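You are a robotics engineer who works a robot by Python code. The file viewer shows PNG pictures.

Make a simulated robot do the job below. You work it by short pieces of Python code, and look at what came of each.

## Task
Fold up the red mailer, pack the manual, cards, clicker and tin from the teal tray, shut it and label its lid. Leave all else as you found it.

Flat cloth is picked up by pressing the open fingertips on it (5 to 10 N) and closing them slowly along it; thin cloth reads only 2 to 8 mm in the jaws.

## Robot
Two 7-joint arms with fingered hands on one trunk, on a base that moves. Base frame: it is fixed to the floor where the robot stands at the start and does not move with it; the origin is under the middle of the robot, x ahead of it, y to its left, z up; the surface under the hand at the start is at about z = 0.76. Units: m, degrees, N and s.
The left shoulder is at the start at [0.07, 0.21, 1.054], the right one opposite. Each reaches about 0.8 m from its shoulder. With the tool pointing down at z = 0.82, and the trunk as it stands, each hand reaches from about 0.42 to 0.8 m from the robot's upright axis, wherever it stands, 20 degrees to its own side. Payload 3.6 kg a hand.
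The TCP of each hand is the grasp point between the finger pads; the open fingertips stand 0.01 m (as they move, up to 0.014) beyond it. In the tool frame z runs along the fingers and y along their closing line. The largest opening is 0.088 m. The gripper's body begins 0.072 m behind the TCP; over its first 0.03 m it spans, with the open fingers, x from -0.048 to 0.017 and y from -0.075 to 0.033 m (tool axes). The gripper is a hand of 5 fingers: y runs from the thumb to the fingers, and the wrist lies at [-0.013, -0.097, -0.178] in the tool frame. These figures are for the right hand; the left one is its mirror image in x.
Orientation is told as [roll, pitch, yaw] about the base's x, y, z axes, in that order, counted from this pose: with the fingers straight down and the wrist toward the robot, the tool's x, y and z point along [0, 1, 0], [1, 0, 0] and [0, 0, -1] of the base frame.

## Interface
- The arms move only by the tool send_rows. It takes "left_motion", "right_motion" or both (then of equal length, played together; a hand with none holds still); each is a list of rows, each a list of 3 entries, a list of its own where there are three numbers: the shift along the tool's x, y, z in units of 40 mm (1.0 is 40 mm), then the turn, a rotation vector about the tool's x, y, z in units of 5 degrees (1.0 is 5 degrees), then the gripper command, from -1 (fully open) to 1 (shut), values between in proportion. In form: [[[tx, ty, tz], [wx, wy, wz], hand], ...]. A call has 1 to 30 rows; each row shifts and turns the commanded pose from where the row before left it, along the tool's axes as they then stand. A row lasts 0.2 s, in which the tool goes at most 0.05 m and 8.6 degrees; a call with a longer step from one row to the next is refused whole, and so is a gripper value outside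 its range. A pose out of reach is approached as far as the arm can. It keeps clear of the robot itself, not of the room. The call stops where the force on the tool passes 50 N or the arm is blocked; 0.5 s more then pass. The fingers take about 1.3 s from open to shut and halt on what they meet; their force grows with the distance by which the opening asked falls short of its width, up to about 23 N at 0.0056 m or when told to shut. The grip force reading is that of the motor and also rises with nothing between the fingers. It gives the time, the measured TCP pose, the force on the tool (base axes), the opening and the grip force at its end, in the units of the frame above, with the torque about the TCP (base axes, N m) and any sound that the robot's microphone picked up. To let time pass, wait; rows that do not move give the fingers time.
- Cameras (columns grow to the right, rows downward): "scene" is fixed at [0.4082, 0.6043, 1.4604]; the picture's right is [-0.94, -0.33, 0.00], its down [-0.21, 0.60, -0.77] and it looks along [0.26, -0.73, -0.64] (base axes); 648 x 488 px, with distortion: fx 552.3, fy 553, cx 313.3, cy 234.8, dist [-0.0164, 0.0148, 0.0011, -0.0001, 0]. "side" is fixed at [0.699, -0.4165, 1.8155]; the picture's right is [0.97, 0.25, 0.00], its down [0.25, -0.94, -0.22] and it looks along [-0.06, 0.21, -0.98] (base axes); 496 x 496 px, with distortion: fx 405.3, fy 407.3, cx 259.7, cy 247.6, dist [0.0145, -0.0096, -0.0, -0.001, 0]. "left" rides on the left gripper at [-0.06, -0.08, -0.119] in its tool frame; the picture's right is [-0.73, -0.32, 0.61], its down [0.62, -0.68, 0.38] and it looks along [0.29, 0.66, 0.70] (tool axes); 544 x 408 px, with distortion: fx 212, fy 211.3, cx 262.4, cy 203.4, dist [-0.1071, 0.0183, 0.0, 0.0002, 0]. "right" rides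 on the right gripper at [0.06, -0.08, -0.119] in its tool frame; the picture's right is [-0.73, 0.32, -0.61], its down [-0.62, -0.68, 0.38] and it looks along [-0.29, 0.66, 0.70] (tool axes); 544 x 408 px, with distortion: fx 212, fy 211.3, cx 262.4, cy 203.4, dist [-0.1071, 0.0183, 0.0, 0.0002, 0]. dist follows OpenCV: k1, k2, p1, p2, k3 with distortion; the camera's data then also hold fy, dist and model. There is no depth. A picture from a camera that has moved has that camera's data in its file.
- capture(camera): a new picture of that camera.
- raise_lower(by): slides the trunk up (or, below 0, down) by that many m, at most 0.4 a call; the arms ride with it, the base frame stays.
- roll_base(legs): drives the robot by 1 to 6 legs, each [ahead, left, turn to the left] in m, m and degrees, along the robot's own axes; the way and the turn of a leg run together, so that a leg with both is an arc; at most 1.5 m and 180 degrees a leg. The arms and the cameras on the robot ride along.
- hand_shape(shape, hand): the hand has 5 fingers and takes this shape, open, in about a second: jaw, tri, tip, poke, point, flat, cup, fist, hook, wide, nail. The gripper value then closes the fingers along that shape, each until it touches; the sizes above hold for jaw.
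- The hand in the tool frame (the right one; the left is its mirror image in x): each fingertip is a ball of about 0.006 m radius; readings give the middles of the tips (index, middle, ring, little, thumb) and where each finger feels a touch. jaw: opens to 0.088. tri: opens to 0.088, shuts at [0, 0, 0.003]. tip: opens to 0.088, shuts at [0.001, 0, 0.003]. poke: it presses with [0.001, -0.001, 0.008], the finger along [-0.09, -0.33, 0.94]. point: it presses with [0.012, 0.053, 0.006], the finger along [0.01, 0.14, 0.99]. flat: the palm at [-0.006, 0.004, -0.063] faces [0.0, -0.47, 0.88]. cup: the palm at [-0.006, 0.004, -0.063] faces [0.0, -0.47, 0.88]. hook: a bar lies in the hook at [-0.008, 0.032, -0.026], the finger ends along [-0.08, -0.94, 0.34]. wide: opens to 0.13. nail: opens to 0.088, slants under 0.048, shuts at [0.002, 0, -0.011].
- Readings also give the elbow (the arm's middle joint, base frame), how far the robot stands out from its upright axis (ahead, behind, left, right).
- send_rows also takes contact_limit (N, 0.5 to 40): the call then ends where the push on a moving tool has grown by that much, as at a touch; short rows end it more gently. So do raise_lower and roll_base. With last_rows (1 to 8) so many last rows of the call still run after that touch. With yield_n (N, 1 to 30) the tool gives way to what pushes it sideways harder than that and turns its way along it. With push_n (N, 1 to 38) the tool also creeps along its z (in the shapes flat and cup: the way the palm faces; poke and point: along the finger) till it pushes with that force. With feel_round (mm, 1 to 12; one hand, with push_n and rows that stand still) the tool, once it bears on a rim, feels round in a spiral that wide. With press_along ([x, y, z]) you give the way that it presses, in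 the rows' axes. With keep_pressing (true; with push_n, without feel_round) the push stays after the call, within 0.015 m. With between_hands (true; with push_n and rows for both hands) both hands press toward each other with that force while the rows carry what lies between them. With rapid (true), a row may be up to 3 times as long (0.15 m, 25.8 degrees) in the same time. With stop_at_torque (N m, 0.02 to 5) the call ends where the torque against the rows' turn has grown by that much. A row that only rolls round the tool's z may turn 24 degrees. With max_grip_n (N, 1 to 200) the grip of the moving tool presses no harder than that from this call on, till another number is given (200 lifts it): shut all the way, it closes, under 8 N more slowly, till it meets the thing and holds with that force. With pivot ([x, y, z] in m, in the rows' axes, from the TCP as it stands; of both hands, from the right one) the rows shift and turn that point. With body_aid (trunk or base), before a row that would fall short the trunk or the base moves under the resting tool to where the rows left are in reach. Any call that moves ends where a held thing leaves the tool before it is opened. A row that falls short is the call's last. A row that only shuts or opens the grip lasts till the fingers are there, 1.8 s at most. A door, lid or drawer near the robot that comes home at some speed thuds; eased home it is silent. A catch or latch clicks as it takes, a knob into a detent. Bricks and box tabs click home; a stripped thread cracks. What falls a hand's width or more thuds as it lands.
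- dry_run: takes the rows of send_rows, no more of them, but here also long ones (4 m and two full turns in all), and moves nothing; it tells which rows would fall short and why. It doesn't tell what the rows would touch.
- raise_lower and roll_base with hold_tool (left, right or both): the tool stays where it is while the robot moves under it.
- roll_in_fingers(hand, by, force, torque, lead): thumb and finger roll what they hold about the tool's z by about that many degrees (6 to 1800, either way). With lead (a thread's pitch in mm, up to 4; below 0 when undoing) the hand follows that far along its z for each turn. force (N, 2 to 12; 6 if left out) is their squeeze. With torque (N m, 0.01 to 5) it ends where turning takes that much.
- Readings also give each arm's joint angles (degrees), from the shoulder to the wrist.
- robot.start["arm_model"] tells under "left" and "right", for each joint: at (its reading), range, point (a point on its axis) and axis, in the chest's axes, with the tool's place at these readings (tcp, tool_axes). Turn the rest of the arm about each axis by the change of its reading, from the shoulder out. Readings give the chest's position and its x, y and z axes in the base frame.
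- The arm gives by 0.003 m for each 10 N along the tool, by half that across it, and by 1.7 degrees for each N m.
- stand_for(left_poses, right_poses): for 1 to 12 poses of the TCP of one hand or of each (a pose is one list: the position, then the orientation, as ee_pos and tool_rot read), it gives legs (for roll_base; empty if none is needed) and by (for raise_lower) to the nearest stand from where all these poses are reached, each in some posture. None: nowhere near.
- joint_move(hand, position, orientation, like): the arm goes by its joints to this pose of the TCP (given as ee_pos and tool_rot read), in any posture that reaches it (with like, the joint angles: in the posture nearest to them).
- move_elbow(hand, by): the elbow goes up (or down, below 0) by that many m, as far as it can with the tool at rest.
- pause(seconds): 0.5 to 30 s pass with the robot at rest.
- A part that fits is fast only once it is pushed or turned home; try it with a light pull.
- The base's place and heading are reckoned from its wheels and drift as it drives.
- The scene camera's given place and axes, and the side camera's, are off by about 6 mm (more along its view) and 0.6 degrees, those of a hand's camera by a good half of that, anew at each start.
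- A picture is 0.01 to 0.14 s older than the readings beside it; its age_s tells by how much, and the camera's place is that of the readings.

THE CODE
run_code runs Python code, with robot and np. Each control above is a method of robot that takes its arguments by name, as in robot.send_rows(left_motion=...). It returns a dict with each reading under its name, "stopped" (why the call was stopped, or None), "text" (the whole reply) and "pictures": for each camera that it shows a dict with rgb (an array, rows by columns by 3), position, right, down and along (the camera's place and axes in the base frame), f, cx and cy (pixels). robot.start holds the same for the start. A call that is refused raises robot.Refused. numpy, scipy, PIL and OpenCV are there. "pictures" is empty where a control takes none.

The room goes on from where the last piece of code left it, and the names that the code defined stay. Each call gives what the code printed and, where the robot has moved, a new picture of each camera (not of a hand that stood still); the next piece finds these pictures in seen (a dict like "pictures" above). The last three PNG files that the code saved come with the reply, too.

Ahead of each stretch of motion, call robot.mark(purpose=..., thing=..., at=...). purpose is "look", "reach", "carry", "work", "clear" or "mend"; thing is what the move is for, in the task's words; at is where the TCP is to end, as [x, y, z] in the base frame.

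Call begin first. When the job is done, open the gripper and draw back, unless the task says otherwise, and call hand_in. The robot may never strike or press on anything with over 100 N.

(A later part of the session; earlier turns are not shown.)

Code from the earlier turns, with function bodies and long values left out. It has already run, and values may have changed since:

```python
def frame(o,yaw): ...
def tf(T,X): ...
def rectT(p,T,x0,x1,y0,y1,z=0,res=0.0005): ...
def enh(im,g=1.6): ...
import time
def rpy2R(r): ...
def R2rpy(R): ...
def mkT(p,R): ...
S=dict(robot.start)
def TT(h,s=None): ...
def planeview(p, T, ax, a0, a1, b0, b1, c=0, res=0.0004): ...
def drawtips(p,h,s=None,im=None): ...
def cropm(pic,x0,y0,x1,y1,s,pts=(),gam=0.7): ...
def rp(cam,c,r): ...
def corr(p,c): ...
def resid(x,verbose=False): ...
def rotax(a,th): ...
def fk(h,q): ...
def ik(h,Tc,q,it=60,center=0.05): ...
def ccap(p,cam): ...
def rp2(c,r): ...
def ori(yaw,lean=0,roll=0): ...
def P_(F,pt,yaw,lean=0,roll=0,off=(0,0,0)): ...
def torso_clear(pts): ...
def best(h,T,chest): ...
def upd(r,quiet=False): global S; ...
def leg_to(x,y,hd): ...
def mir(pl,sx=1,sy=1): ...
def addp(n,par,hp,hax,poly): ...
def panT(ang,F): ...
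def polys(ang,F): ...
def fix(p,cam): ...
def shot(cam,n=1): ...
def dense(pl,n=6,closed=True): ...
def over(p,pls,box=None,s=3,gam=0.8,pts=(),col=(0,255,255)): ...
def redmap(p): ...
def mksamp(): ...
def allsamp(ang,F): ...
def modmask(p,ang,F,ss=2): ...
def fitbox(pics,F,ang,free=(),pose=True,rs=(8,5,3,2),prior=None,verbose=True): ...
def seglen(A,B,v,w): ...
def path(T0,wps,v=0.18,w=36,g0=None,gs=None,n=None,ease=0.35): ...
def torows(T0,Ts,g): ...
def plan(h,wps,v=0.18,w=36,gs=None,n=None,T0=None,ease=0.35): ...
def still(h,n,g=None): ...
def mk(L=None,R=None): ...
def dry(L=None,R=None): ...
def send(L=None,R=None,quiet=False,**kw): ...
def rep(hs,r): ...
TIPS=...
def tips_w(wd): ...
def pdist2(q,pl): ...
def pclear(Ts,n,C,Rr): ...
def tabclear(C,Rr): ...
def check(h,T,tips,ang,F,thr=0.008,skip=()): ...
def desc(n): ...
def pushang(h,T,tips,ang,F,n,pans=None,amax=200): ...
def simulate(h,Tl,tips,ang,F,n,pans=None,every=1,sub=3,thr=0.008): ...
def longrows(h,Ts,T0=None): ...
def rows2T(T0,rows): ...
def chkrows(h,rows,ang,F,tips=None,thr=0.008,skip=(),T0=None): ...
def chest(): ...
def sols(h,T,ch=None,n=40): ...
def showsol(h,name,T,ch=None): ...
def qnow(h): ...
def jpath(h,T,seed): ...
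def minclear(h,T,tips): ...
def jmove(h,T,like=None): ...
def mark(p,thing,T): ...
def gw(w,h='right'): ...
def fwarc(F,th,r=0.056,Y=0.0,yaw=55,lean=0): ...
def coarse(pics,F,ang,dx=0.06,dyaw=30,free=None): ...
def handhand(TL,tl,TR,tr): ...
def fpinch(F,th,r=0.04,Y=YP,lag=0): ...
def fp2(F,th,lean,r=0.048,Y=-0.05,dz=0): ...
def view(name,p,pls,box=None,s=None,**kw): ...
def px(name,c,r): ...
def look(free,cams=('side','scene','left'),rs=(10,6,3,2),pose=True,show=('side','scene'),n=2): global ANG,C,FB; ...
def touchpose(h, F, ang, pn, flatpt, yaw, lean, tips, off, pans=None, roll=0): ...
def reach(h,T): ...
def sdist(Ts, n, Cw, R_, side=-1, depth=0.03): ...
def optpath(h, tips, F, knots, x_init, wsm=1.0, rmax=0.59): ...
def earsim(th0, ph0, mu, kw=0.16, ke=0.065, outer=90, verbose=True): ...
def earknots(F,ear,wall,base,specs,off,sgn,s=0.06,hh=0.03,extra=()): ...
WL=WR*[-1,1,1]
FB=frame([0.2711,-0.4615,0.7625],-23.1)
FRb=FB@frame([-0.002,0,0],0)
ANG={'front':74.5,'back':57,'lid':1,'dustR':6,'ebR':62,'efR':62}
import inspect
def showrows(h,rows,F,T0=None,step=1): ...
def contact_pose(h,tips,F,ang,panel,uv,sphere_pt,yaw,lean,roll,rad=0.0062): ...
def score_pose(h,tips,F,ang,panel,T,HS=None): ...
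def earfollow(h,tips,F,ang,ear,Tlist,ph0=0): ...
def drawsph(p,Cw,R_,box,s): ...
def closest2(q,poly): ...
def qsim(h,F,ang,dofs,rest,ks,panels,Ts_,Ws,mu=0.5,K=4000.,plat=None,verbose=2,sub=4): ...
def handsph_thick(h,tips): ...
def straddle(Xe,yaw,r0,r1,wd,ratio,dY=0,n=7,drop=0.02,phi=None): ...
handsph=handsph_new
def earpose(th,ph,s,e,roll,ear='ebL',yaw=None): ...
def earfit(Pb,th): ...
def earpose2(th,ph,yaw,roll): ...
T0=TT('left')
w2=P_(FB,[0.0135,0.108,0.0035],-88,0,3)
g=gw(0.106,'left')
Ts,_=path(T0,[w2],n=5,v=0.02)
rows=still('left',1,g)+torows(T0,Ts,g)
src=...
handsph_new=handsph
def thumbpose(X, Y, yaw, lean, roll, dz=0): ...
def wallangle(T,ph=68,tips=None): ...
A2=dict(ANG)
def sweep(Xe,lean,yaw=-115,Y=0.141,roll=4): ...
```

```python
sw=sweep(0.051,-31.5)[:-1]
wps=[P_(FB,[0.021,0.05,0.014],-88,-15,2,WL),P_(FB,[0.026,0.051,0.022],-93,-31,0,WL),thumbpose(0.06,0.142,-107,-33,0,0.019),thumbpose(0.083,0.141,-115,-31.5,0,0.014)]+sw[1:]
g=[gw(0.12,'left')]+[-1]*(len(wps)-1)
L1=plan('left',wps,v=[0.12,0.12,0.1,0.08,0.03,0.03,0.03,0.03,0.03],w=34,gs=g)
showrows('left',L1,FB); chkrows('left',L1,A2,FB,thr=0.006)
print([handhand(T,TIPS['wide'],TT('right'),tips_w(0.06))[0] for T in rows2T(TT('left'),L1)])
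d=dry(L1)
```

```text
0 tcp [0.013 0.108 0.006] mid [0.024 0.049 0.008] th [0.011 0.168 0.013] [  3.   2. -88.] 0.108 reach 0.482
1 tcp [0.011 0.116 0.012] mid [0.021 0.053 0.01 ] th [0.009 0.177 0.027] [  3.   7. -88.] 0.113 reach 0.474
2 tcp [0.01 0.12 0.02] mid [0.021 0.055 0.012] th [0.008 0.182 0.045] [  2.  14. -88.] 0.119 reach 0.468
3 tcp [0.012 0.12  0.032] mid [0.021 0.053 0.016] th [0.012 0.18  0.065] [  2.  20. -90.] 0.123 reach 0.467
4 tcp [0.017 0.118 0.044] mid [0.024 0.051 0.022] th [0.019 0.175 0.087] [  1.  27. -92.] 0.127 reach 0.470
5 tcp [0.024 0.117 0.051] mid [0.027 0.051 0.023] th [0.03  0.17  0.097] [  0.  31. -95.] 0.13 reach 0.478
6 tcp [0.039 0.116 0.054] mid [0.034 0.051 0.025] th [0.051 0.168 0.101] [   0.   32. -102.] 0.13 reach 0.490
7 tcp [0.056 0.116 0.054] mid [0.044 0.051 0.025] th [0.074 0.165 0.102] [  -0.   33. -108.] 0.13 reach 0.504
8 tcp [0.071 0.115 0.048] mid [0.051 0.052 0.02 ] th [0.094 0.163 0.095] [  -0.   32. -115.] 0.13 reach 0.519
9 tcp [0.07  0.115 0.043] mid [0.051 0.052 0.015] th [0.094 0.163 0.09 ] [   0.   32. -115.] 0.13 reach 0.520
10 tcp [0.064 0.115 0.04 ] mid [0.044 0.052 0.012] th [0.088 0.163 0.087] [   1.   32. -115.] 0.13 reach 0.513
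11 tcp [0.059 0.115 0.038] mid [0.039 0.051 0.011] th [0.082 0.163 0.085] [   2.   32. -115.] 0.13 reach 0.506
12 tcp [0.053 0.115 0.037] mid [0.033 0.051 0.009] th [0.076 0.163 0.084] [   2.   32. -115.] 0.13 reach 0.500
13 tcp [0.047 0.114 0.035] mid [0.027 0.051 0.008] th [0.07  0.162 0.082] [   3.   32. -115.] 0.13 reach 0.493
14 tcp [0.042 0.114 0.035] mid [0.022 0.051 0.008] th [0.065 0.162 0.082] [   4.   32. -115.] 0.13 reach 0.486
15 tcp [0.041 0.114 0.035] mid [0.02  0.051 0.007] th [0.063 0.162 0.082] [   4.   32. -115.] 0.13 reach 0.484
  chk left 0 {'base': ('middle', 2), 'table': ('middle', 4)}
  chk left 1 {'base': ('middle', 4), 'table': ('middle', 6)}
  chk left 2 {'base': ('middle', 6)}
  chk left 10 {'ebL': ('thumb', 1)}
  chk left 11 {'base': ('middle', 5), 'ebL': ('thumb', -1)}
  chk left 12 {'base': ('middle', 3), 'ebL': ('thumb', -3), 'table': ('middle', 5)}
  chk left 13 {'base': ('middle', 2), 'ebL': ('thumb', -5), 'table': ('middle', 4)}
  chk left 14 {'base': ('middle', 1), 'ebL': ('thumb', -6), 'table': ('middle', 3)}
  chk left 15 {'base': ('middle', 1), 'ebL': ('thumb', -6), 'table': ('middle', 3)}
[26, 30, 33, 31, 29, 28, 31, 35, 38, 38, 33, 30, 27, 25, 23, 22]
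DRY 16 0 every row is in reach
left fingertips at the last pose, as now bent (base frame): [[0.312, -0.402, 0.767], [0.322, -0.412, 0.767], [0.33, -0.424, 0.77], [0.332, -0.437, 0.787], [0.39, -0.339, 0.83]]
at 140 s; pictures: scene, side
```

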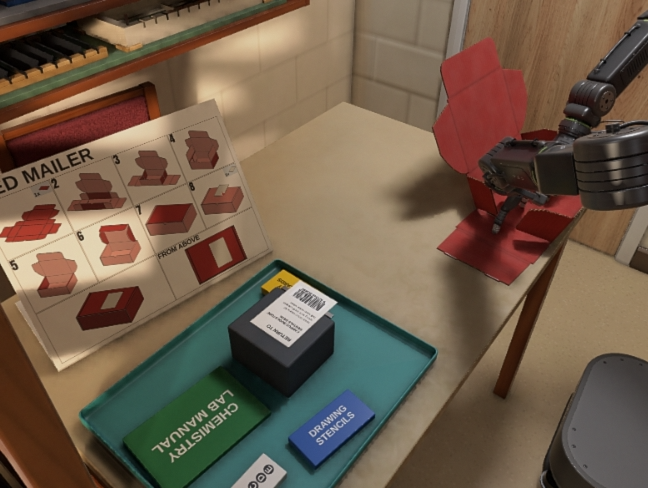

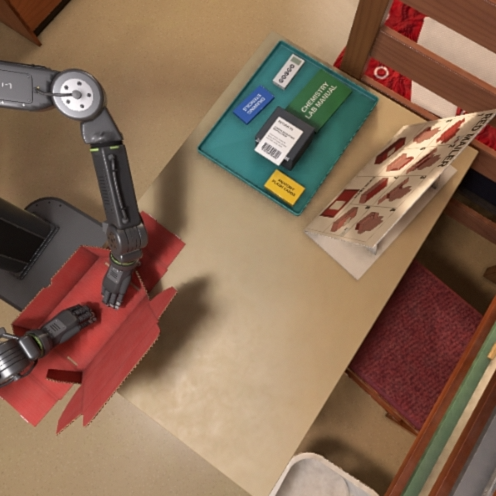

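```python
mark('mend','back wall of the red mailer',wps[-1])
r=send(L1)
print(S['left_fingertips'], tf(np.linalg.inv(FB)@TT('left'),np.array(S['left_fingertips'])).round(4))
ANG.update(back=78,ebL=60)
look(['back','ebL'],pose=False,cams=('side','scene'),show=('side','scene','right'))
```

```text
t 144.0 stopped None
   left_ee_pos: [0.3548, -0.3706, 0.7963]
   left_tool_rot: [3.8, 31.6, -138.2]
   left_force: [0.4, -1.2, 3.1]
   left_torque: [-0.11, 0.06, 0.04]
   left_width: 0.1298
   left_grasp_force: 0.0
   left_touch: [-, [0.0064, 0.0736, -0.0043], -, -, [-0.0009, -0.0461, -0.0229]]
   left_joint angles: [90.2, 21.8, -123.0, 85.0, 97.3, -51.9, -64.0]
   right_force: [0.2, 1.7, 24.6]
   left joints allow a turn about the tool's z of: [70.0, -100.0]
[[-0.0056, 0.0701, -0.012], [0.0097, 0.0711, -0.0114], [0.023, 0.0713, -0.0138], [0.0392, 0.0647, -0.0327], [0.0007, -0.071, -0.0123]] [[0.0076 0.0596 0.007 ]
 [0.021  0.0521 0.0068]
 [0.0321 0.0449 0.0095]
 [0.0436 0.0342 0.0299]
 [0.0641 0.1654 0.0815]]
fit n [140, 271] mad 0.34 pos [ 0.2711 -0.4615  0.7625] yaw -23.10 {'front': 73.5, 'back': 80.8, 'lid': 0.0, 'dustR': 4.0, 'ebR': 64.0, 'efR': 64.0, 'efL': 62.3, 'ebL': 73.7}
at 144 s; pictures: scene, left, side, a.png, b.png, c.png
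```

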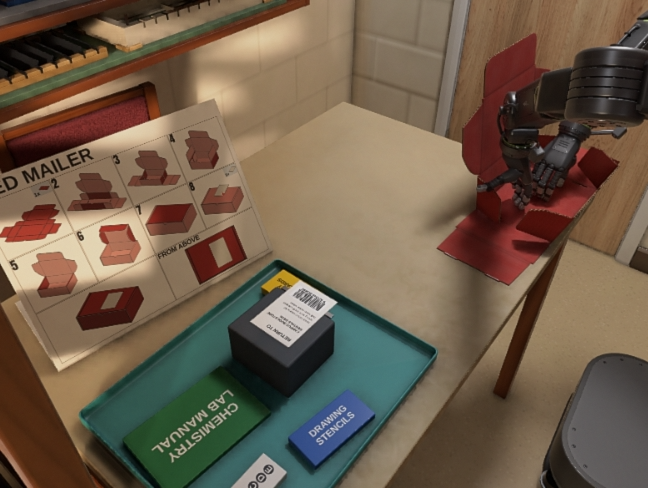

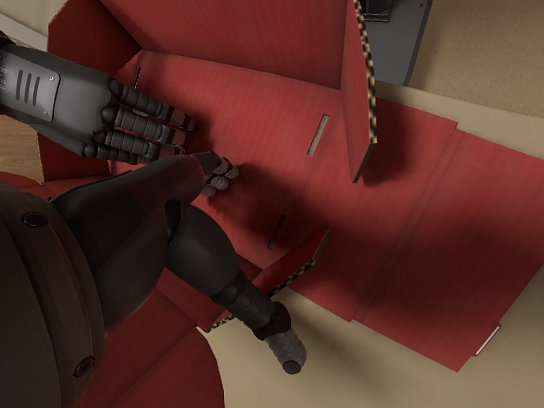

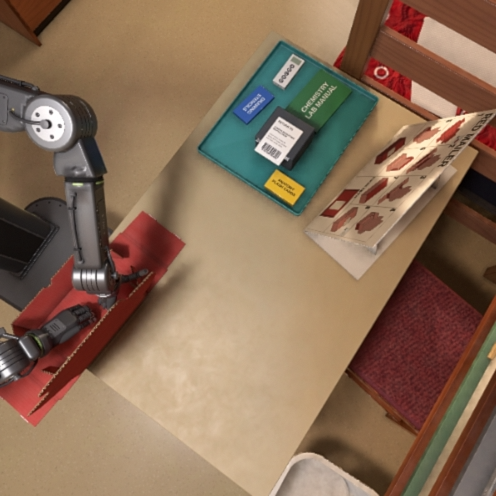

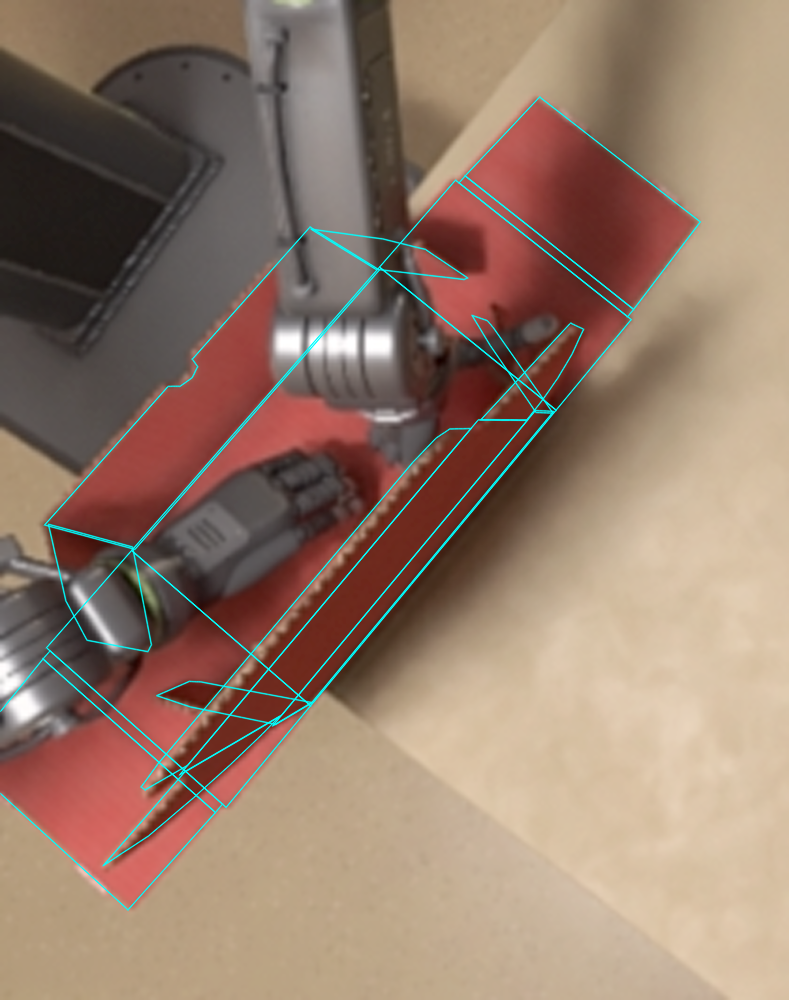

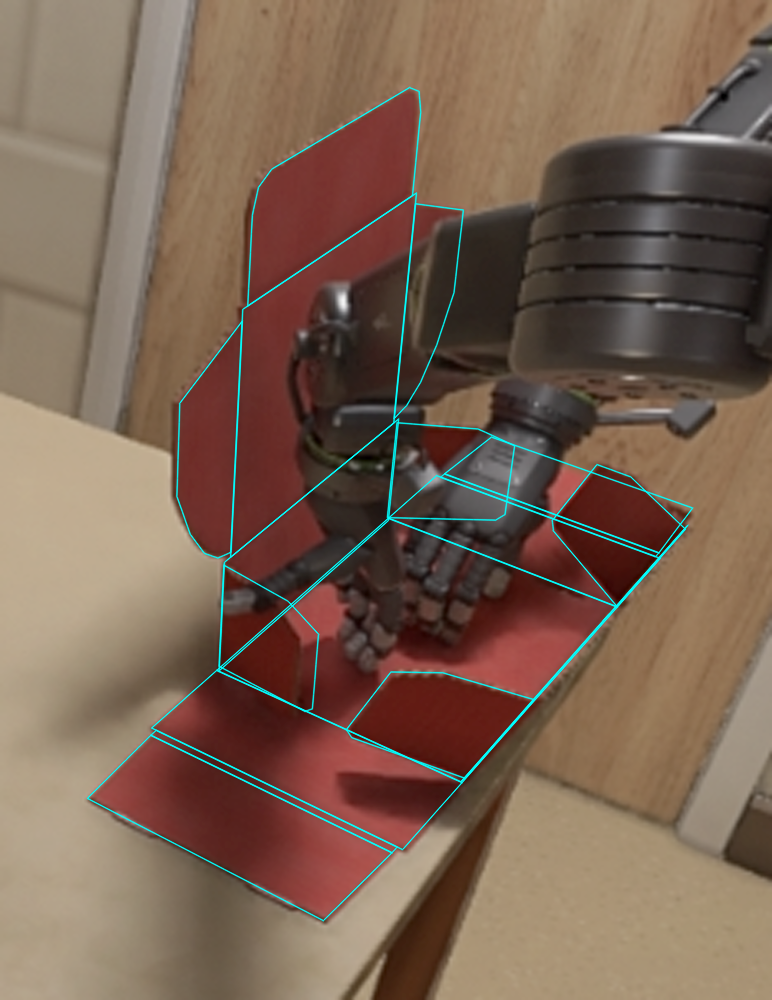

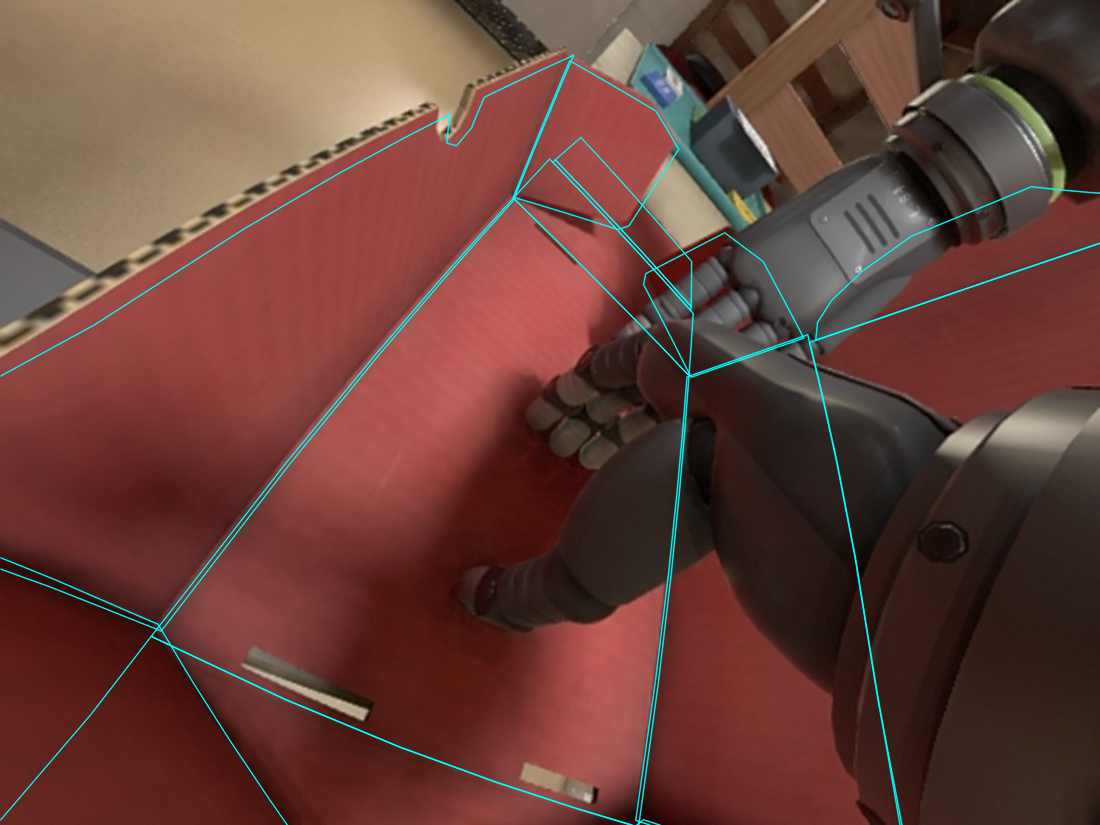

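```python
T0=TT('left'); Tb=np.linalg.inv(FB)@T0; rp=R2rpy(Tb[:3,:3]); tip=tf(Tb,WL)
T1=P_(FB,tip,rp[2],-rp[1]-1.4,rp[0],WL)
Ts,_=path(T0,[T1],n=4,v=0.02)
rows=torows(T0,Ts,-1.0)+still('left',4)
pa=[float(x) for x in T0[:3,:3].T@[0,0,-1]]; print(pa)
mark('work','red mailer floor',T1)
r=send(rows,push_n=16,press_along=pa,keep_pressing=True)
print(tf(np.linalg.inv(FB)@TT('left'),np.array(S['left_fingertips'])).round(4))
ANG.update(back=83,ebL=60)
look(['back'],pose=False,cams=('side','scene'),show=('side','scene'))
```

```text
[-0.05644726600139377, 0.5239859059700791, 0.8498543854718192]
t 145.8 stopped None
   left_ee_pos: [0.3534, -0.3724, 0.7959]
   left_tool_rot: [4.3, 31.5, -137.8]
   left_force: [2.7, 1.5, 17.6]
   left_mean force: [2.6, 0.46, 16.27]
   left_still pressing with: 16
   left_torque: [-0.72, 0.65, 0.06]
   left_width: 0.1295
   left_grasp_force: 0.1
   left_touch: [-, [0.0054, 0.0723, -0.0043], -, -, [-0.0005, -0.0445, -0.0252]]
   left_joint angles: [89.9, 21.8, -122.8, 85.0, 97.0, -51.6, -63.7]
   right_force: [1.0, 0.8, 23.6]
   left joints allow a turn about the tool's z of: [70.0, -100.0]
[[0.0074 0.0572 0.0066]
 [0.021  0.0516 0.0062]
 [0.0319 0.0425 0.0093]
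 [0.0432 0.0319 0.0299]
 [0.0619 0.1624 0.0826]]
fit n [141, 270] mad 0.34 pos [ 0.2711 -0.4615  0.7625] yaw -23.10 {'front': 73.5, 'back': 81.1, 'lid': 0.0, 'dustR': 4.0, 'ebR': 64.0, 'efR': 64.0, 'efL': 62.3, 'ebL': 60.0}
at 146 s; pictures: scene, side, a.png, b.png
```

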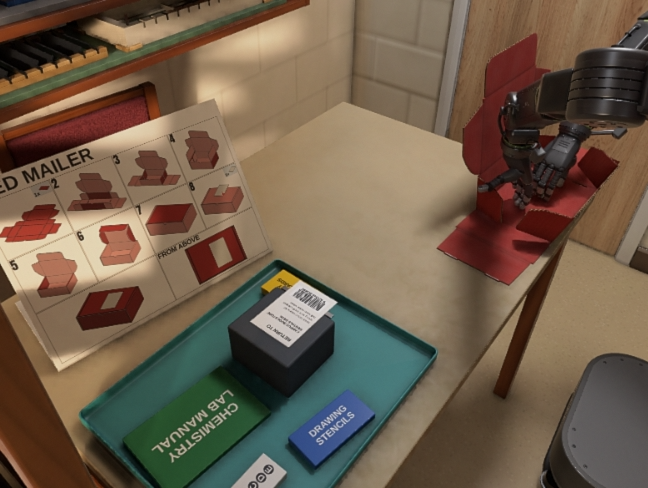

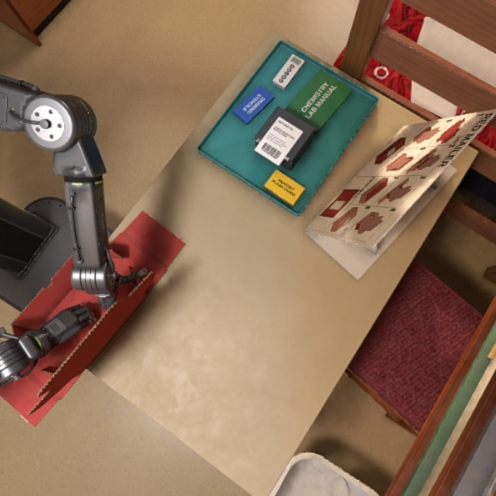

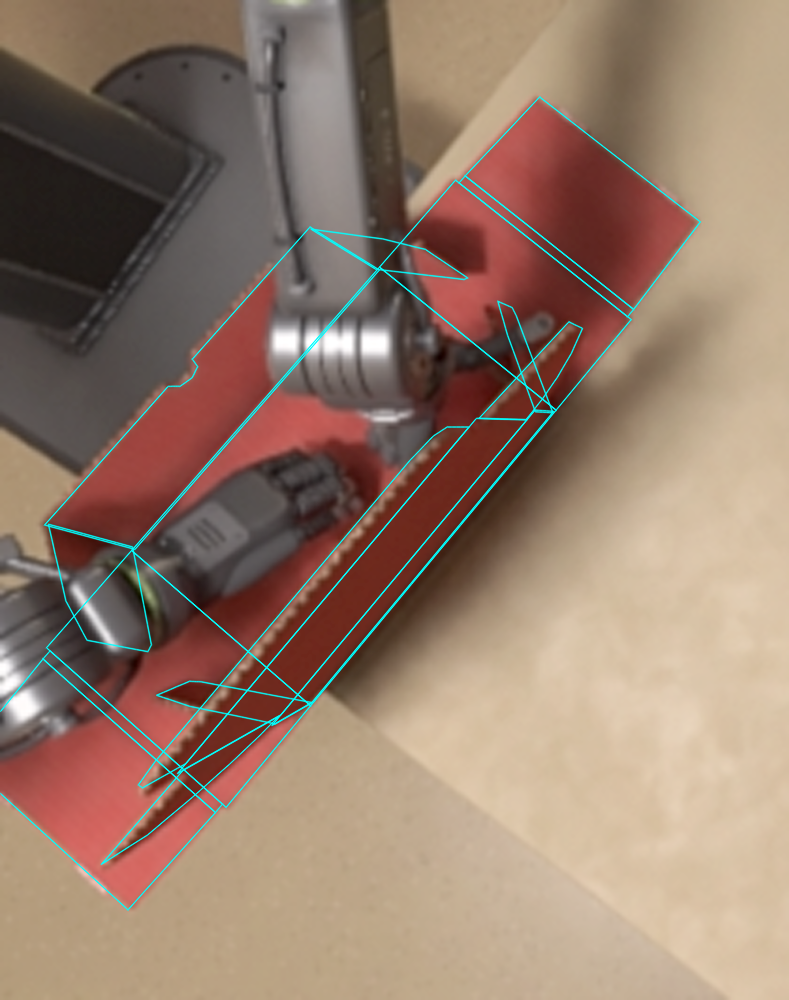

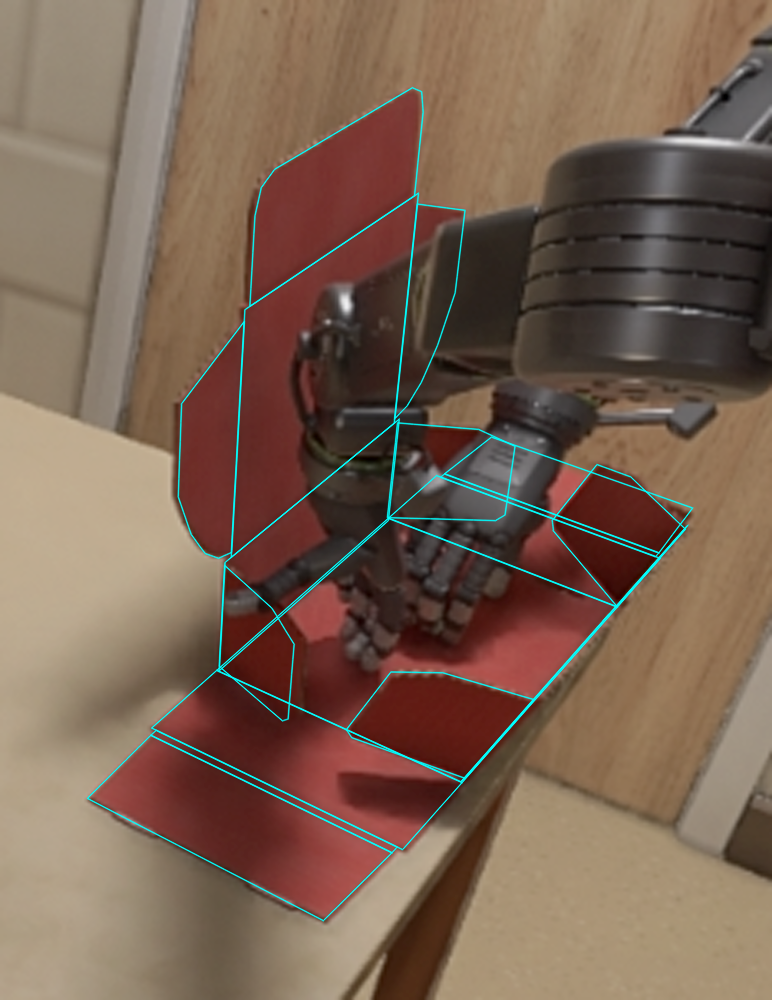

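```python
src=inspect.getsource(qsim).replace("verbose=2,sub=4):","verbose=2,sub=4,extra=None):").replace("e=spring(x)+0.5*0.6*((x-q)**2).sum()*(0 if con else 0)","e=spring(x)+(extra(x) if extra else 0)")
exec(src); QSRC=src
ANG.update(back=81,ebL=65,front=72.5,ebR=64,efR=64)
def wallang(be,psi,side='R',base=None):
    a=dict(ANG if base is None else base); a['out'+side]=be; a['top'+side]=psi/2; a['in'+side]=psi/2
    for e,zc in (('eb',0.0125),('ef',0.022)):
        ph=np.degrees(np.arccos(np.clip((zc/np.tan(np.radians(max(be,1)))+0.0005)/0.0715,-1,1))); a[e+side]=max(a[e+side],ph)
    return a
def earE(x):
    be=np.degrees(x[0]); ph=np.degrees(np.arccos(np.clip((0.017/np.tan(np.radians(max(min(be,90),1)))+0.0005)/0.0715,-1,1)))
    e=0.1*np.radians(max(ph-64,0))**2+0.35*np.radians(max(be-90,0))
    return e+0.004*(x[1]**2+x[2]**2)+0.011*np.sin(x[0])
def rollknot(h,F,be,psi,d,lean,wd=None,hth=None,X=-0.008,yaw=None,roll=0,sd=None):
    # finger contact at d on the inner wall; with hth the thumb touches the outer wall too and lean/width follow
    sd=sd or ('R' if h=='right' else 'L'); sg=-1 if sd=='R' else 1; yaw=(-90*sg) if yaw is None else yaw
    a=wallang(be,psi,sd); Ts=panT(a,F); iF=np.linalg.inv(F)
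    pf=tf(iF@Ts['in'+sd],[X,sg*(0.208+d),-0.0025-0.0062])
    if hth is not None:
        pt=tf(iF@Ts['out'+sd],[X,sg*(0.1222+hth),-0.0025-0.0063]); v=pf-pt; wd=np.linalg.norm(v)-0.012
        tp=tips_w(wd); vt=tp[1]-tp[4]; lean=np.degrees(np.arctan2(v[2],-sg*v[1]))+np.degrees(np.arctan2(vt[2],vt[1]))
    tp=tips_w(wd); T=P_(F,pf,yaw,lean,roll,[0,tp[1][1],tp[1][2]]); return T,wd,lean,a
def show_knot(h,F,T,wd,lean,a,sd='R'):
    C_,R_,N_=handsph(h,tips_w(wd)); Cw=tf(T,C_); Ts=panT(a,F); o={}
    for n in ('in'+sd,'top'+sd,'out'+sd):
        d=sdist(Ts,n,Cw,R_); o[n]=(str(N_[d.argmin()]),round(d.min()*1000,1))
    print('b%3d psi%4d'%(a['out'+sd],a['in'+sd]*2),(np.linalg.inv(F)@T)[:3,3].round(3),'lean %.0f wd %.3f reach %.3f'%(lean,wd,reach(h,T)),o,check(h,T,tips_w(wd),a,F,0.008,skip=('in'+sd,'top'+sd,'out'+sd)))
spec=[(20,15,0.036,50,0.085,None),(40,24,0.04,50,0.085,None),(60,27,0.045,52,0.082,None),(78,30,0.047,54,0.078,None),(89,40,0.048,56,0.074,None),(90,55,0.048,None,None,0.058),(90,72,0.05,None,None,0.056),(90,90,0.05,None,None,0.053),(90,112,0.05,None,None,0.05),(90,135,0.05,None,None,0.046),(90,155,0.05,None,None,0.038),(90,170,0.05,None,None,0.031),(90,180,0.05,None,None,0.028)]
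KN=[rollknot('right',FRb,*s) for s in spec]
for k in KN: show_knot('right',FRb,*k)
```

```text
b 20 psi  15 [-0.008 -0.27   0.008] lean 50 wd 0.085 reach 0.556 {'inR': ('middleP', np.float64(-10.1)), 'topR': ('middle', np.float64(29.3)), 'outR': ('middle', np.float64(35.7))} {}
b 40 psi  24 [-0.008 -0.245  0.052] lean 50 wd 0.085 reach 0.519 {'inR': ('middle', np.float64(0.0)), 'topR': ('middle', np.float64(33.2)), 'outR': ('middle', np.float64(38.5))} {}
b 60 psi  27 [-0.008 -0.205  0.083] lean 52 wd 0.082 reach 0.491 {'inR': ('middle', np.float64(0.0)), 'topR': ('middle', np.float64(38.1)), 'outR': ('middle', np.float64(42.4))} {}
b 78 psi  30 [-0.008 -0.16   0.095] lean 54 wd 0.078 reach 0.476 {'inR': ('middle', np.float64(0.0)), 'topR': ('index', np.float64(39.6)), 'outR': ('thumb', np.float64(41.8))} {}
b 89 psi  40 [-0.008 -0.124  0.093] lean 56 wd 0.074 reach 0.475 {'inR': ('middle', np.float64(-0.0)), 'topR': ('thumb', np.float64(24.4)), 'outR': ('thumb', np.float64(15.8))} {}
b 90 psi  55 [-0.008 -0.109  0.089] lean 54 wd 0.064 reach 0.471 {'inR': ('middle', np.float64(-0.0)), 'topR': ('thumb', np.float64(13.0)), 'outR': ('thumb', np.float64(0.2))} {'efR': ('thumb', 7)}
b 90 psi  72 [-0.008 -0.103  0.082] lean 43 wd 0.065 reach 0.451 {'inR': ('middle', np.float64(-0.0)), 'topR': ('thumb', np.float64(11.8)), 'outR': ('thumb', np.float64(0.2))} {'efR': ('thumb', 6)}
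b 90 psi  90 [-0.008 -0.1    0.073] lean 33 wd 0.061 reach 0.435 {'inR': ('middle', np.float64(-0.0)), 'topR': ('thumb', np.float64(10.5)), 'outR': ('thumb', np.float64(0.3))} {'efR': ('thumb', 6)}
b 90 psi 112 [-0.008 -0.1    0.062] lean 20 wd 0.054 reach 0.421 {'inR': ('thumb', np.float64(-1.8)), 'topR': ('thumb', np.float64(7.7)), 'outR': ('thumb', np.float64(0.4))} {'efR': ('thumb', 5)}
b 90 psi 135 [-0.008 -0.103  0.05 ] lean 7 wd 0.043 reach 0.413 {'inR': ('thumb', np.float64(-35.4)), 'topR': ('thumb', np.float64(4.7)), 'outR': ('thumb', np.float64(0.5))} {'efR': ('thumb', 5)}
b 90 psi 155 [-0.008 -0.109  0.04 ] lean 2 wd 0.030 reach 0.414 {'inR': ('thumb', np.float64(-37.1)), 'topR': ('thumbP', np.float64(5.4)), 'outR': ('thumb', np.float64(0.7))} {'efR': ('thumb', 3)}
b 90 psi 170 [-0.008 -0.115  0.033] lean 3 wd 0.019 reach 0.417 {'inR': ('thumbP', np.float64(-38.5)), 'topR': ('thumb', np.float64(8.2)), 'outR': ('little', np.float64(-37.7))} {'efR': ('thumb', 3)}
b 90 psi 180 [-0.008 -0.119  0.031] lean 4 wd 0.010 reach 0.419 {'inR': ('thumb', np.float64(-38.6)), 'topR': ('littleP', np.float64(3.6)), 'outR': ('indexP', np.float64(-38.7))} {'efR': ('thumb', 3), 'ebR': ('ring', 6)}
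at 146 s; pictures: none, as the robot has not moved
```

```python
A3=dict(ANG); A3.update(outR=-2.7,topR=-0.7,inR=-0.7)
def midp(pt,lean,wd,yaw=90,F=None,X=-0.008):
    tp=tips_w(wd); return P_(FRb if F is None else F,[X,pt[0],pt[1]],yaw,lean,0,[0,tp[1][1],tp[1][2]])
ex=[midp((-0.016,0.045),0,0.06,88,X=-0.014),midp((-0.04,0.105),4,0.064,88,X=-0.013),midp((-0.13,0.125),16,0.07,89,X=-0.012),midp((-0.25,0.085),32,0.08),midp((-0.315,0.01),44,0.085),midp((-0.31,-0.038),50,0.085),midp((-0.243,-0.04),50,0.085)]
exw=[0.06,0.064,0.07,0.08,0.085,0.085,0.085]
R1=plan('right',ex,v=[0.14,0.17,0.2,0.2,0.2,0.14,0.12],w=36,gs=[gw(x) for x in exw])
showrows('right',R1,FRb,step=2); chkrows('right',R1,A3,FRb)
print([handhand(TT('left'),TIPS['wide'],T,tips_w(0.06))[0] for T in rows2T(TT('right'),R1)][:6])
lift=[midp((-0.24,-0.012),50,0.085),midp((-0.236,0.02),50,0.085),midp((-0.226,0.055),50,0.085)]+[k[0] for k in KN[1:]]
lw=[0.085]*3+[k[1] for k in KN[1:]]
d=dry(None,R1)
d=dry(None,longrows('right',ex+lift))
```

```text
0 tcp [-0.013 -0.043  0.017] mid [-0.003 -0.008  0.014] th [-0.015 -0.08   0.015] [-0. -0. 88.] 0.06 reach 0.427
2 tcp [-0.015 -0.059  0.072] mid [-0.005 -0.023  0.07 ] th [-0.017 -0.096  0.069] [ 0. -1. 88.] 0.061 reach 0.398
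4 tcp [-0.014 -0.104  0.112] mid [-0.004 -0.066  0.114] th [-0.015 -0.143  0.104] [ 0. -8. 88.] 0.066 reach 0.380
6 tcp [-0.012 -0.189  0.115] mid [-0.002 -0.149  0.125] th [-0.013 -0.229  0.1  ] [  0. -18.  89.] 0.071 reach 0.399
8 tcp [-0.009 -0.265  0.081] mid [ 0.    -0.224  0.1  ] th [-0.009 -0.304  0.059] [  0. -28.  90.] 0.078 reach 0.460
10 tcp [-0.008 -0.327  0.028] mid [ 0.001 -0.288  0.054] th [-0.008 -0.364 -0.002] [  0. -37.  90.] 0.082 reach 0.538
12 tcp [-0.008 -0.351 -0.041] mid [ 0.001 -0.315 -0.008] th [-0.008 -0.384 -0.076] [  0. -46.  90.] 0.085 reach 0.612
14 tcp [-0.008 -0.335 -0.074] mid [ 0.001 -0.302 -0.039] th [-0.008 -0.365 -0.112] [  0. -50.  90.] 0.085 reach 0.639
16 tcp [-0.008 -0.286 -0.075] mid [ 0.001 -0.253 -0.04 ] th [-0.008 -0.317 -0.113] [  0. -50.  90.] 0.085 reach 0.619
17 tcp [-0.008 -0.276 -0.075] mid [ 0.001 -0.243 -0.04 ] th [-0.008 -0.307 -0.113] [  0. -50.  90.] 0.085 reach 0.616
  chk right 0 {'base': ('middle', 7)}
  chk right 15 {'inR': ('middle', 8)}
  chk right 16 {'inR': ('middleP', -7)}
  chk right 17 {'inR': ('middleP', -6)}
[24, 38, 59, 87, 117, 161]
DRY 0 18 right hand would fall short: row 12, 13, 14 (row 12: joint 5, 6 at its end (1 is at the shoulder); short by 0.032 m and 4.0 degrees; the last pose is in reach with the trunk moved by -0.15 m; with body_aid the robot looks for a place from which the rows are in reach)
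right fingertips at the last pose, as now bent (base frame): [[0.157, -0.689, 0.705], [0.169, -0.697, 0.703], [0.182, -0.702, 0.706], [0.19, -0.714, 0.714], [0.143, -0.734, 0.65]]
DRY 0 22 right hand would fall short: row 5, 6, 7, 8, 9 (row 5: joint 5, 6 at its end (1 is at the shoulder); short by 0.044 m and 5.0 degrees; another posture of the arm reaches the last pose; with body_aid the robot looks for a place from which the rows are in reach)
right fingertips at the last pose, as now bent (base frame): [[0.223, -0.534, 0.783], [0.235, -0.542, 0.784], [0.248, -0.546, 0.786], [0.26, -0.549, 0.797], [0.2, -0.602, 0.779]]
at 146 s; pictures: scene, side
```

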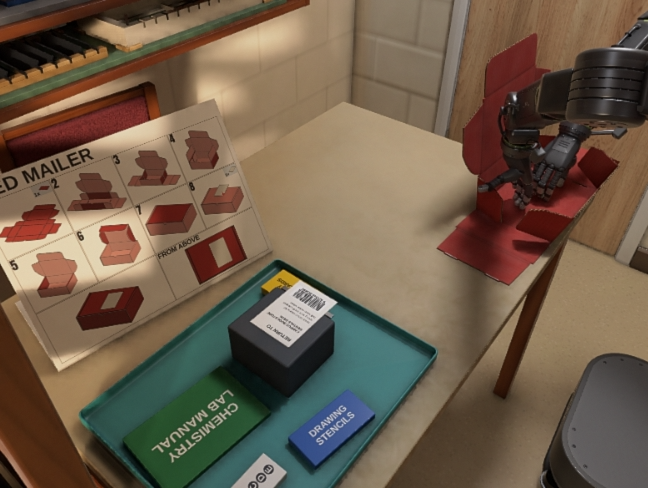

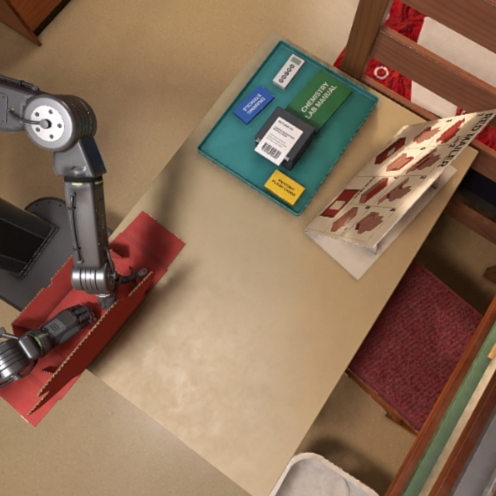

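```python
t0=time.time()
for mu in (0.5,):
    o=qsim('right',FRb,A3,['outR','topR','inR'],[0,0,0],[0.22,0.21,0.21],['outR','topR','inR'],[ex[-1]]+lift[:-1],[0.085]+lw[:-1],mu=mu,plat=[0.13,0.125,0.125],sub=9,extra=earE)
print(time.time()-t0)
```

```text
0 [-1.  1.  1.] N [-0. -0. -0.] [('inR', 'middleP')]
1 [7. 4. 4.] N [-0.  -0.1 -0.2] [('inR', 'middleP')]
2 [16.  8.  8.] N [ 0.  -0.2 -0.4] [('inR', 'middleP')]
3 [25. 13. 12.] N [-0.  -0.5 -0.4] [('inR', 'middleP')]
4 [39. 15. 12.] N [ 0.  -1.1 -0.5] [('inR', 'middle')]
5 [59. 15. 13.] N [ 0.  -1.1 -0. ] [('inR', 'middle')]
6 [78. 15. 13.] N [ 0.  -1.   0.3] [('inR', 'middle')]
7 [90. 20. 17.] N [ 0.  -1.1  0.8] [('inR', 'middle')]
8 [90. 29. 25.] N [-0.  -1.2  1.6] [('inR', 'index'), ('inR', 'middle')]
9 [90. 41. 30.] N [-0.  -0.8  2.2] [('inR', 'index'), ('inR', 'middle')]
10 [90. 58. 31.] N [ 0.  -0.1  2.4] [('inR', 'index'), ('inR', 'middle')]
11 [90. 78. 32.] N [-0.   0.8  2.3] [('inR', 'index'), ('inR', 'middle')]
12 [ 89. 100.  32.] N [-0.  -0.   1.9] [('inR', 'index'), ('inR', 'middle'), ('outR', 'thumb')]
13 [ 88. 119.  32.] N [ 0.  -1.4  1.2] [('inR', 'index'), ('inR', 'middle'), ('outR', 'thumb')]
14 [ 86. 132.  33.] N [-0.  -3.2  0.5] [('inR', 'index'), ('inR', 'middle'), ('outR', 'thumb')]
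44.20076394081116
at 146 s; pictures: none, as the robot has not moved
```

```python
def mkentry(yaw,lean,wd):
    zz=-0.04
    for z in np.arange(-0.02,-0.07,-0.001):
        T=midp((-0.243,z),lean,wd,yaw,X=-0.012); c=check('right',T,tips_w(wd),A3,FRb,0.005)
        if not c: zz=z; break
    u=np.array([np.cos(np.radians(yaw)),np.sin(np.radians(yaw))])
    p0=np.array([-0.012,-0.243])-u*0.07
    ex=[midp((-0.016,0.045),0,0.06,88,X=-0.014),midp((-0.04,0.105),3,0.066,86,X=-0.013),midp((-0.13,0.125),12,0.08,80,X=-0.015),midp((-0.25,0.08),lean-14,wd,(yaw+76)/2,X=-0.03),midp((p0[1]-0.008,0.01),lean-4,wd,yaw,X=p0[0]),midp((p0[1],zz+0.004),lean,wd,yaw,X=p0[0]),midp((-0.243,zz),lean,wd,yaw,X=-0.012)]
    exw=[0.06,0.066,0.08,wd,wd,wd,wd]
    lift=[midp((-0.241,zz+0.028),lean+1,wd,yaw+3,X=-0.012),midp((-0.237,zz+0.062),lean+3,wd*0.7+0.3*0.085,yaw+10,X=-0.011),midp((-0.227,0.055),(lean+50)/2+1,wd*0.4+0.6*0.085,(yaw+90)/2+5,X=-0.01)]+[k[0] for k in KN[1:]]
    lw=[wd,wd*0.7+0.3*0.085,wd*0.4+0.6*0.085]+[k[1] for k in KN[1:]]
    return ex,exw,lift,lw,zz
for yaw,lean,wd in ((62,38,0.11),(55,38,0.11),(62,44,0.095),(70,34,0.12)):
    ex,exw,lift,lw,zz=mkentry(yaw,lean,wd)
    print(yaw,lean,wd,'z',round(zz,3),[round(reach('right',T),3) for T in ex[3:]+lift[:4]])
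    d=robot.dry_run(right_motion=longrows('right',ex+lift)); print('  ',d['text'].split('\n')[0])
```

```text
62 38 0.11 z -0.052 [np.float64(0.408), np.float64(0.488), np.float64(0.539), np.float64(0.53), np.float64(0.517), np.float64(0.512), np.float64(0.51), np.float64(0.519)]
   every row is in reach
55 38 0.11 z -0.052 [np.float64(0.398), np.float64(0.464), np.float64(0.518), np.float64(0.513), np.float64(0.5), np.float64(0.493), np.float64(0.5), np.float64(0.519)]
   every row is in reach
62 44 0.095 z -0.053 [np.float64(0.417), np.float64(0.499), np.float64(0.552), np.float64(0.543), np.float64(0.53), np.float64(0.526), np.float64(0.516), np.float64(0.519)]
   every row is in reach
70 34 0.12 z -0.051 [np.float64(0.413), np.float64(0.507), np.float64(0.555), np.float64(0.54), np.float64(0.529), np.float64(0.524), np.float64(0.517), np.float64(0.519)]
   every row is in reach
at 146 s; pictures: scene, side
```

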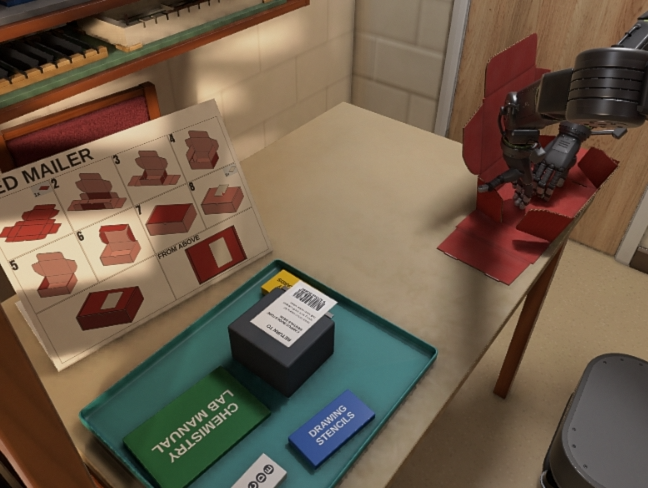

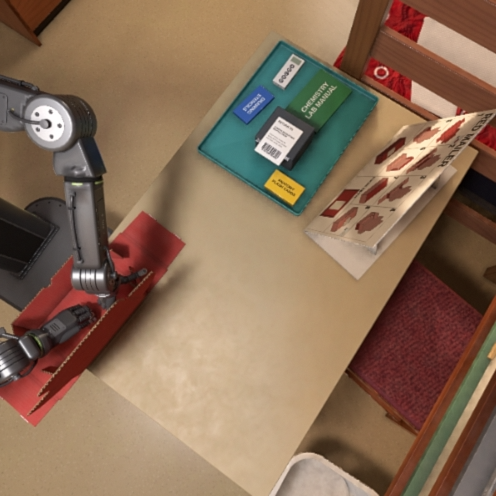

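```python
ex,exw,lift,lw,zz=mkentry(68,40,0.112)
R1=plan('right',ex,v=[0.14,0.17,0.2,0.2,0.2,0.14,0.12],w=36,gs=[gw(x) for x in exw])
showrows('right',R1,FRb,step=2); chkrows('right',R1,A3,FRb)
o=qsim('right',FRb,A3,['outR','topR','inR'],[0,0,0],[0.22,0.21,0.21],['outR','topR','inR'],[ex[-1]]+lift[:7],[exw[-1]]+lw[:7],mu=0.5,plat=[0.13,0.125,0.125],sub=8,extra=earE)
d=robot.dry_run(right_motion=R1); print(d['text'])
```

```text
0 tcp [-0.013 -0.043  0.016] mid [-0.003 -0.008  0.014] th [-0.015 -0.079  0.015] [-0. -0. 88.] 0.06 reach 0.427
2 tcp [-0.016 -0.059  0.071] mid [-0.005 -0.022  0.068] th [-0.017 -0.096  0.068] [-0. -1. 87.] 0.062 reach 0.397
4 tcp [-0.017 -0.102  0.112] mid [-0.004 -0.062  0.113] th [-0.021 -0.143  0.106] [-0. -6. 84.] 0.07 reach 0.368
6 tcp [-0.024 -0.185  0.118] mid [-0.007 -0.141  0.125] th [-0.033 -0.231  0.106] [ -0. -13.  79.] 0.082 reach 0.358
8 tcp [-0.038 -0.257  0.084] mid [-0.016 -0.209  0.105] th [-0.051 -0.309  0.067] [ -0. -21.  75.] 0.1 reach 0.384
10 tcp [-0.049 -0.318  0.032] mid [-0.024 -0.272  0.066] th [-0.068 -0.373  0.009] [ -0. -28.  71.] 0.112 reach 0.442
12 tcp [-0.056 -0.36  -0.033] mid [-0.03  -0.319  0.008] th [-0.076 -0.41  -0.064] [ -0. -36.  68.] 0.112 reach 0.516
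14 tcp [-0.055 -0.35  -0.09 ] mid [-0.03  -0.312 -0.046] th [-0.074 -0.399 -0.124] [  0. -40.  68.] 0.112 reach 0.563
16 tcp [-0.043 -0.316 -0.094] mid [-0.018 -0.279 -0.05 ] th [-0.061 -0.365 -0.129] [ -0. -40.  68.] 0.112 reach 0.557
18 tcp [-0.029 -0.284 -0.095] mid [-0.004 -0.246 -0.051] th [-0.048 -0.333 -0.13 ] [ -0. -40.  68.] 0.112 reach 0.551
  chk right 0 {'base': ('middle', 7)}
  chk right 17 {'inR': ('middleP', 5)}
  chk right 18 {'inR': ('middleP', 6)}
0 [-3. -0. -0.] N [0. 0. 0.] []
1 [3. 3. 2.] N [-0.  -0.  -0.2] [('inR', 'middleP')]
2 [13.  7.  6.] N [ 0.  -0.2 -0.3] [('inR', 'middleP')]
3 [24. 13. 12.] N [ 0.  -0.5 -0.4] [('inR', 'middleP')]
4 [39. 15. 12.] N [-0.  -1.1 -0.5] [('inR', 'middle')]
5 [59. 15. 13.] N [-0.  -1.1 -0. ] [('inR', 'middle')]
6 [78. 15. 13.] N [ 0.  -1.   0.3] [('inR', 'middle')]
7 [90. 20. 17.] N [-0.  -1.1  0.8] [('inR', 'middle')]
every row is in reach
right fingertips at the last pose, as now bent (base frame): [[0.147, -0.688, 0.68], [0.155, -0.7, 0.679], [0.165, -0.71, 0.682], [0.17, -0.723, 0.691], [0.111, -0.731, 0.635]]
at 146 s; pictures: scene, side
```

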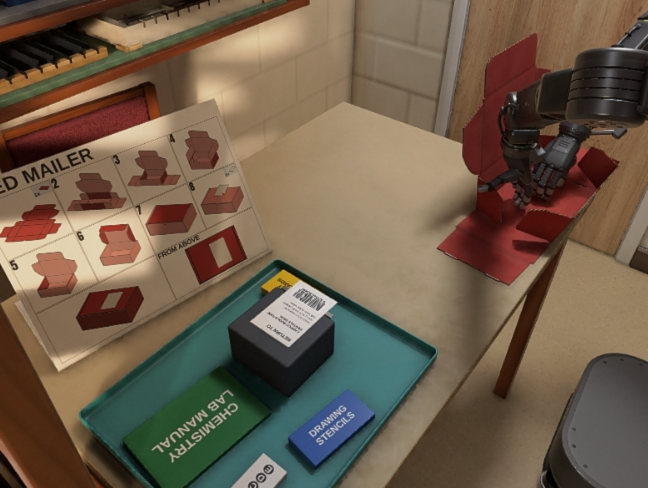

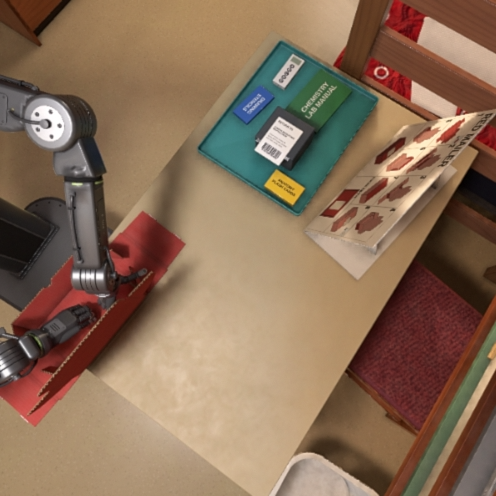

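```python
T0=TT('right'); T0c=mkT(T0[:3,3]+[0,0,-0.005],T0[:3,:3])
R1=plan('right',ex,v=[0.14,0.17,0.2,0.2,0.2,0.14,0.12],w=36,gs=[gw(x) for x in exw],T0=T0c)
mark('reach','right side wall of the red mailer',ex[-1])
r=send(None,R1)
print((np.linalg.inv(FRb)@TT('right'))[:3,3].round(4),(np.linalg.inv(FRb)@ex[-1])[:3,3].round(4))
ANG.update(outR=-2,topR=0,inR=0)
look(['back','outR','efR','ebR'],pose=False,cams=('side','scene','right'),show=('side','scene','right'))
```

```text
t 151.0 stopped None
   left_force: [4.8, 5.2, 16.5]
   right_ee_pos: [0.1288, -0.714, 0.6632]
   right_tool_rot: [0.7, -39.5, 44.8]
   right_force: [-0.2, -0.1, -0.3]
   right_torque: [0.02, -0.01, -0.01]
   right_width: 0.1122
   right_grasp_force: 0.0
   right_joint angles: [-0.1, 41.0, -21.7, 58.0, 141.3, -65.8, -124.8]
   right joints allow a turn about the tool's z of: [100.0, -70.0]
[-0.0298 -0.2881 -0.0993] [-0.0286 -0.2841 -0.095 ]
fit n [148, 282, 15] mad 0.40 pos [ 0.2711 -0.4615  0.7625] yaw -23.10 {'front': 72.5, 'back': 79.9, 'lid': 0.0, 'dustR': 4.0, 'ebR': 64.1, 'efR': 64.1, 'efL': 62.3, 'ebL': 65.0, 'outR': -1.1, 'topR': 0.0, 'inR': 0.0}
at 151 s; pictures: scene, right, side, a.png, b.png, c.png
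```

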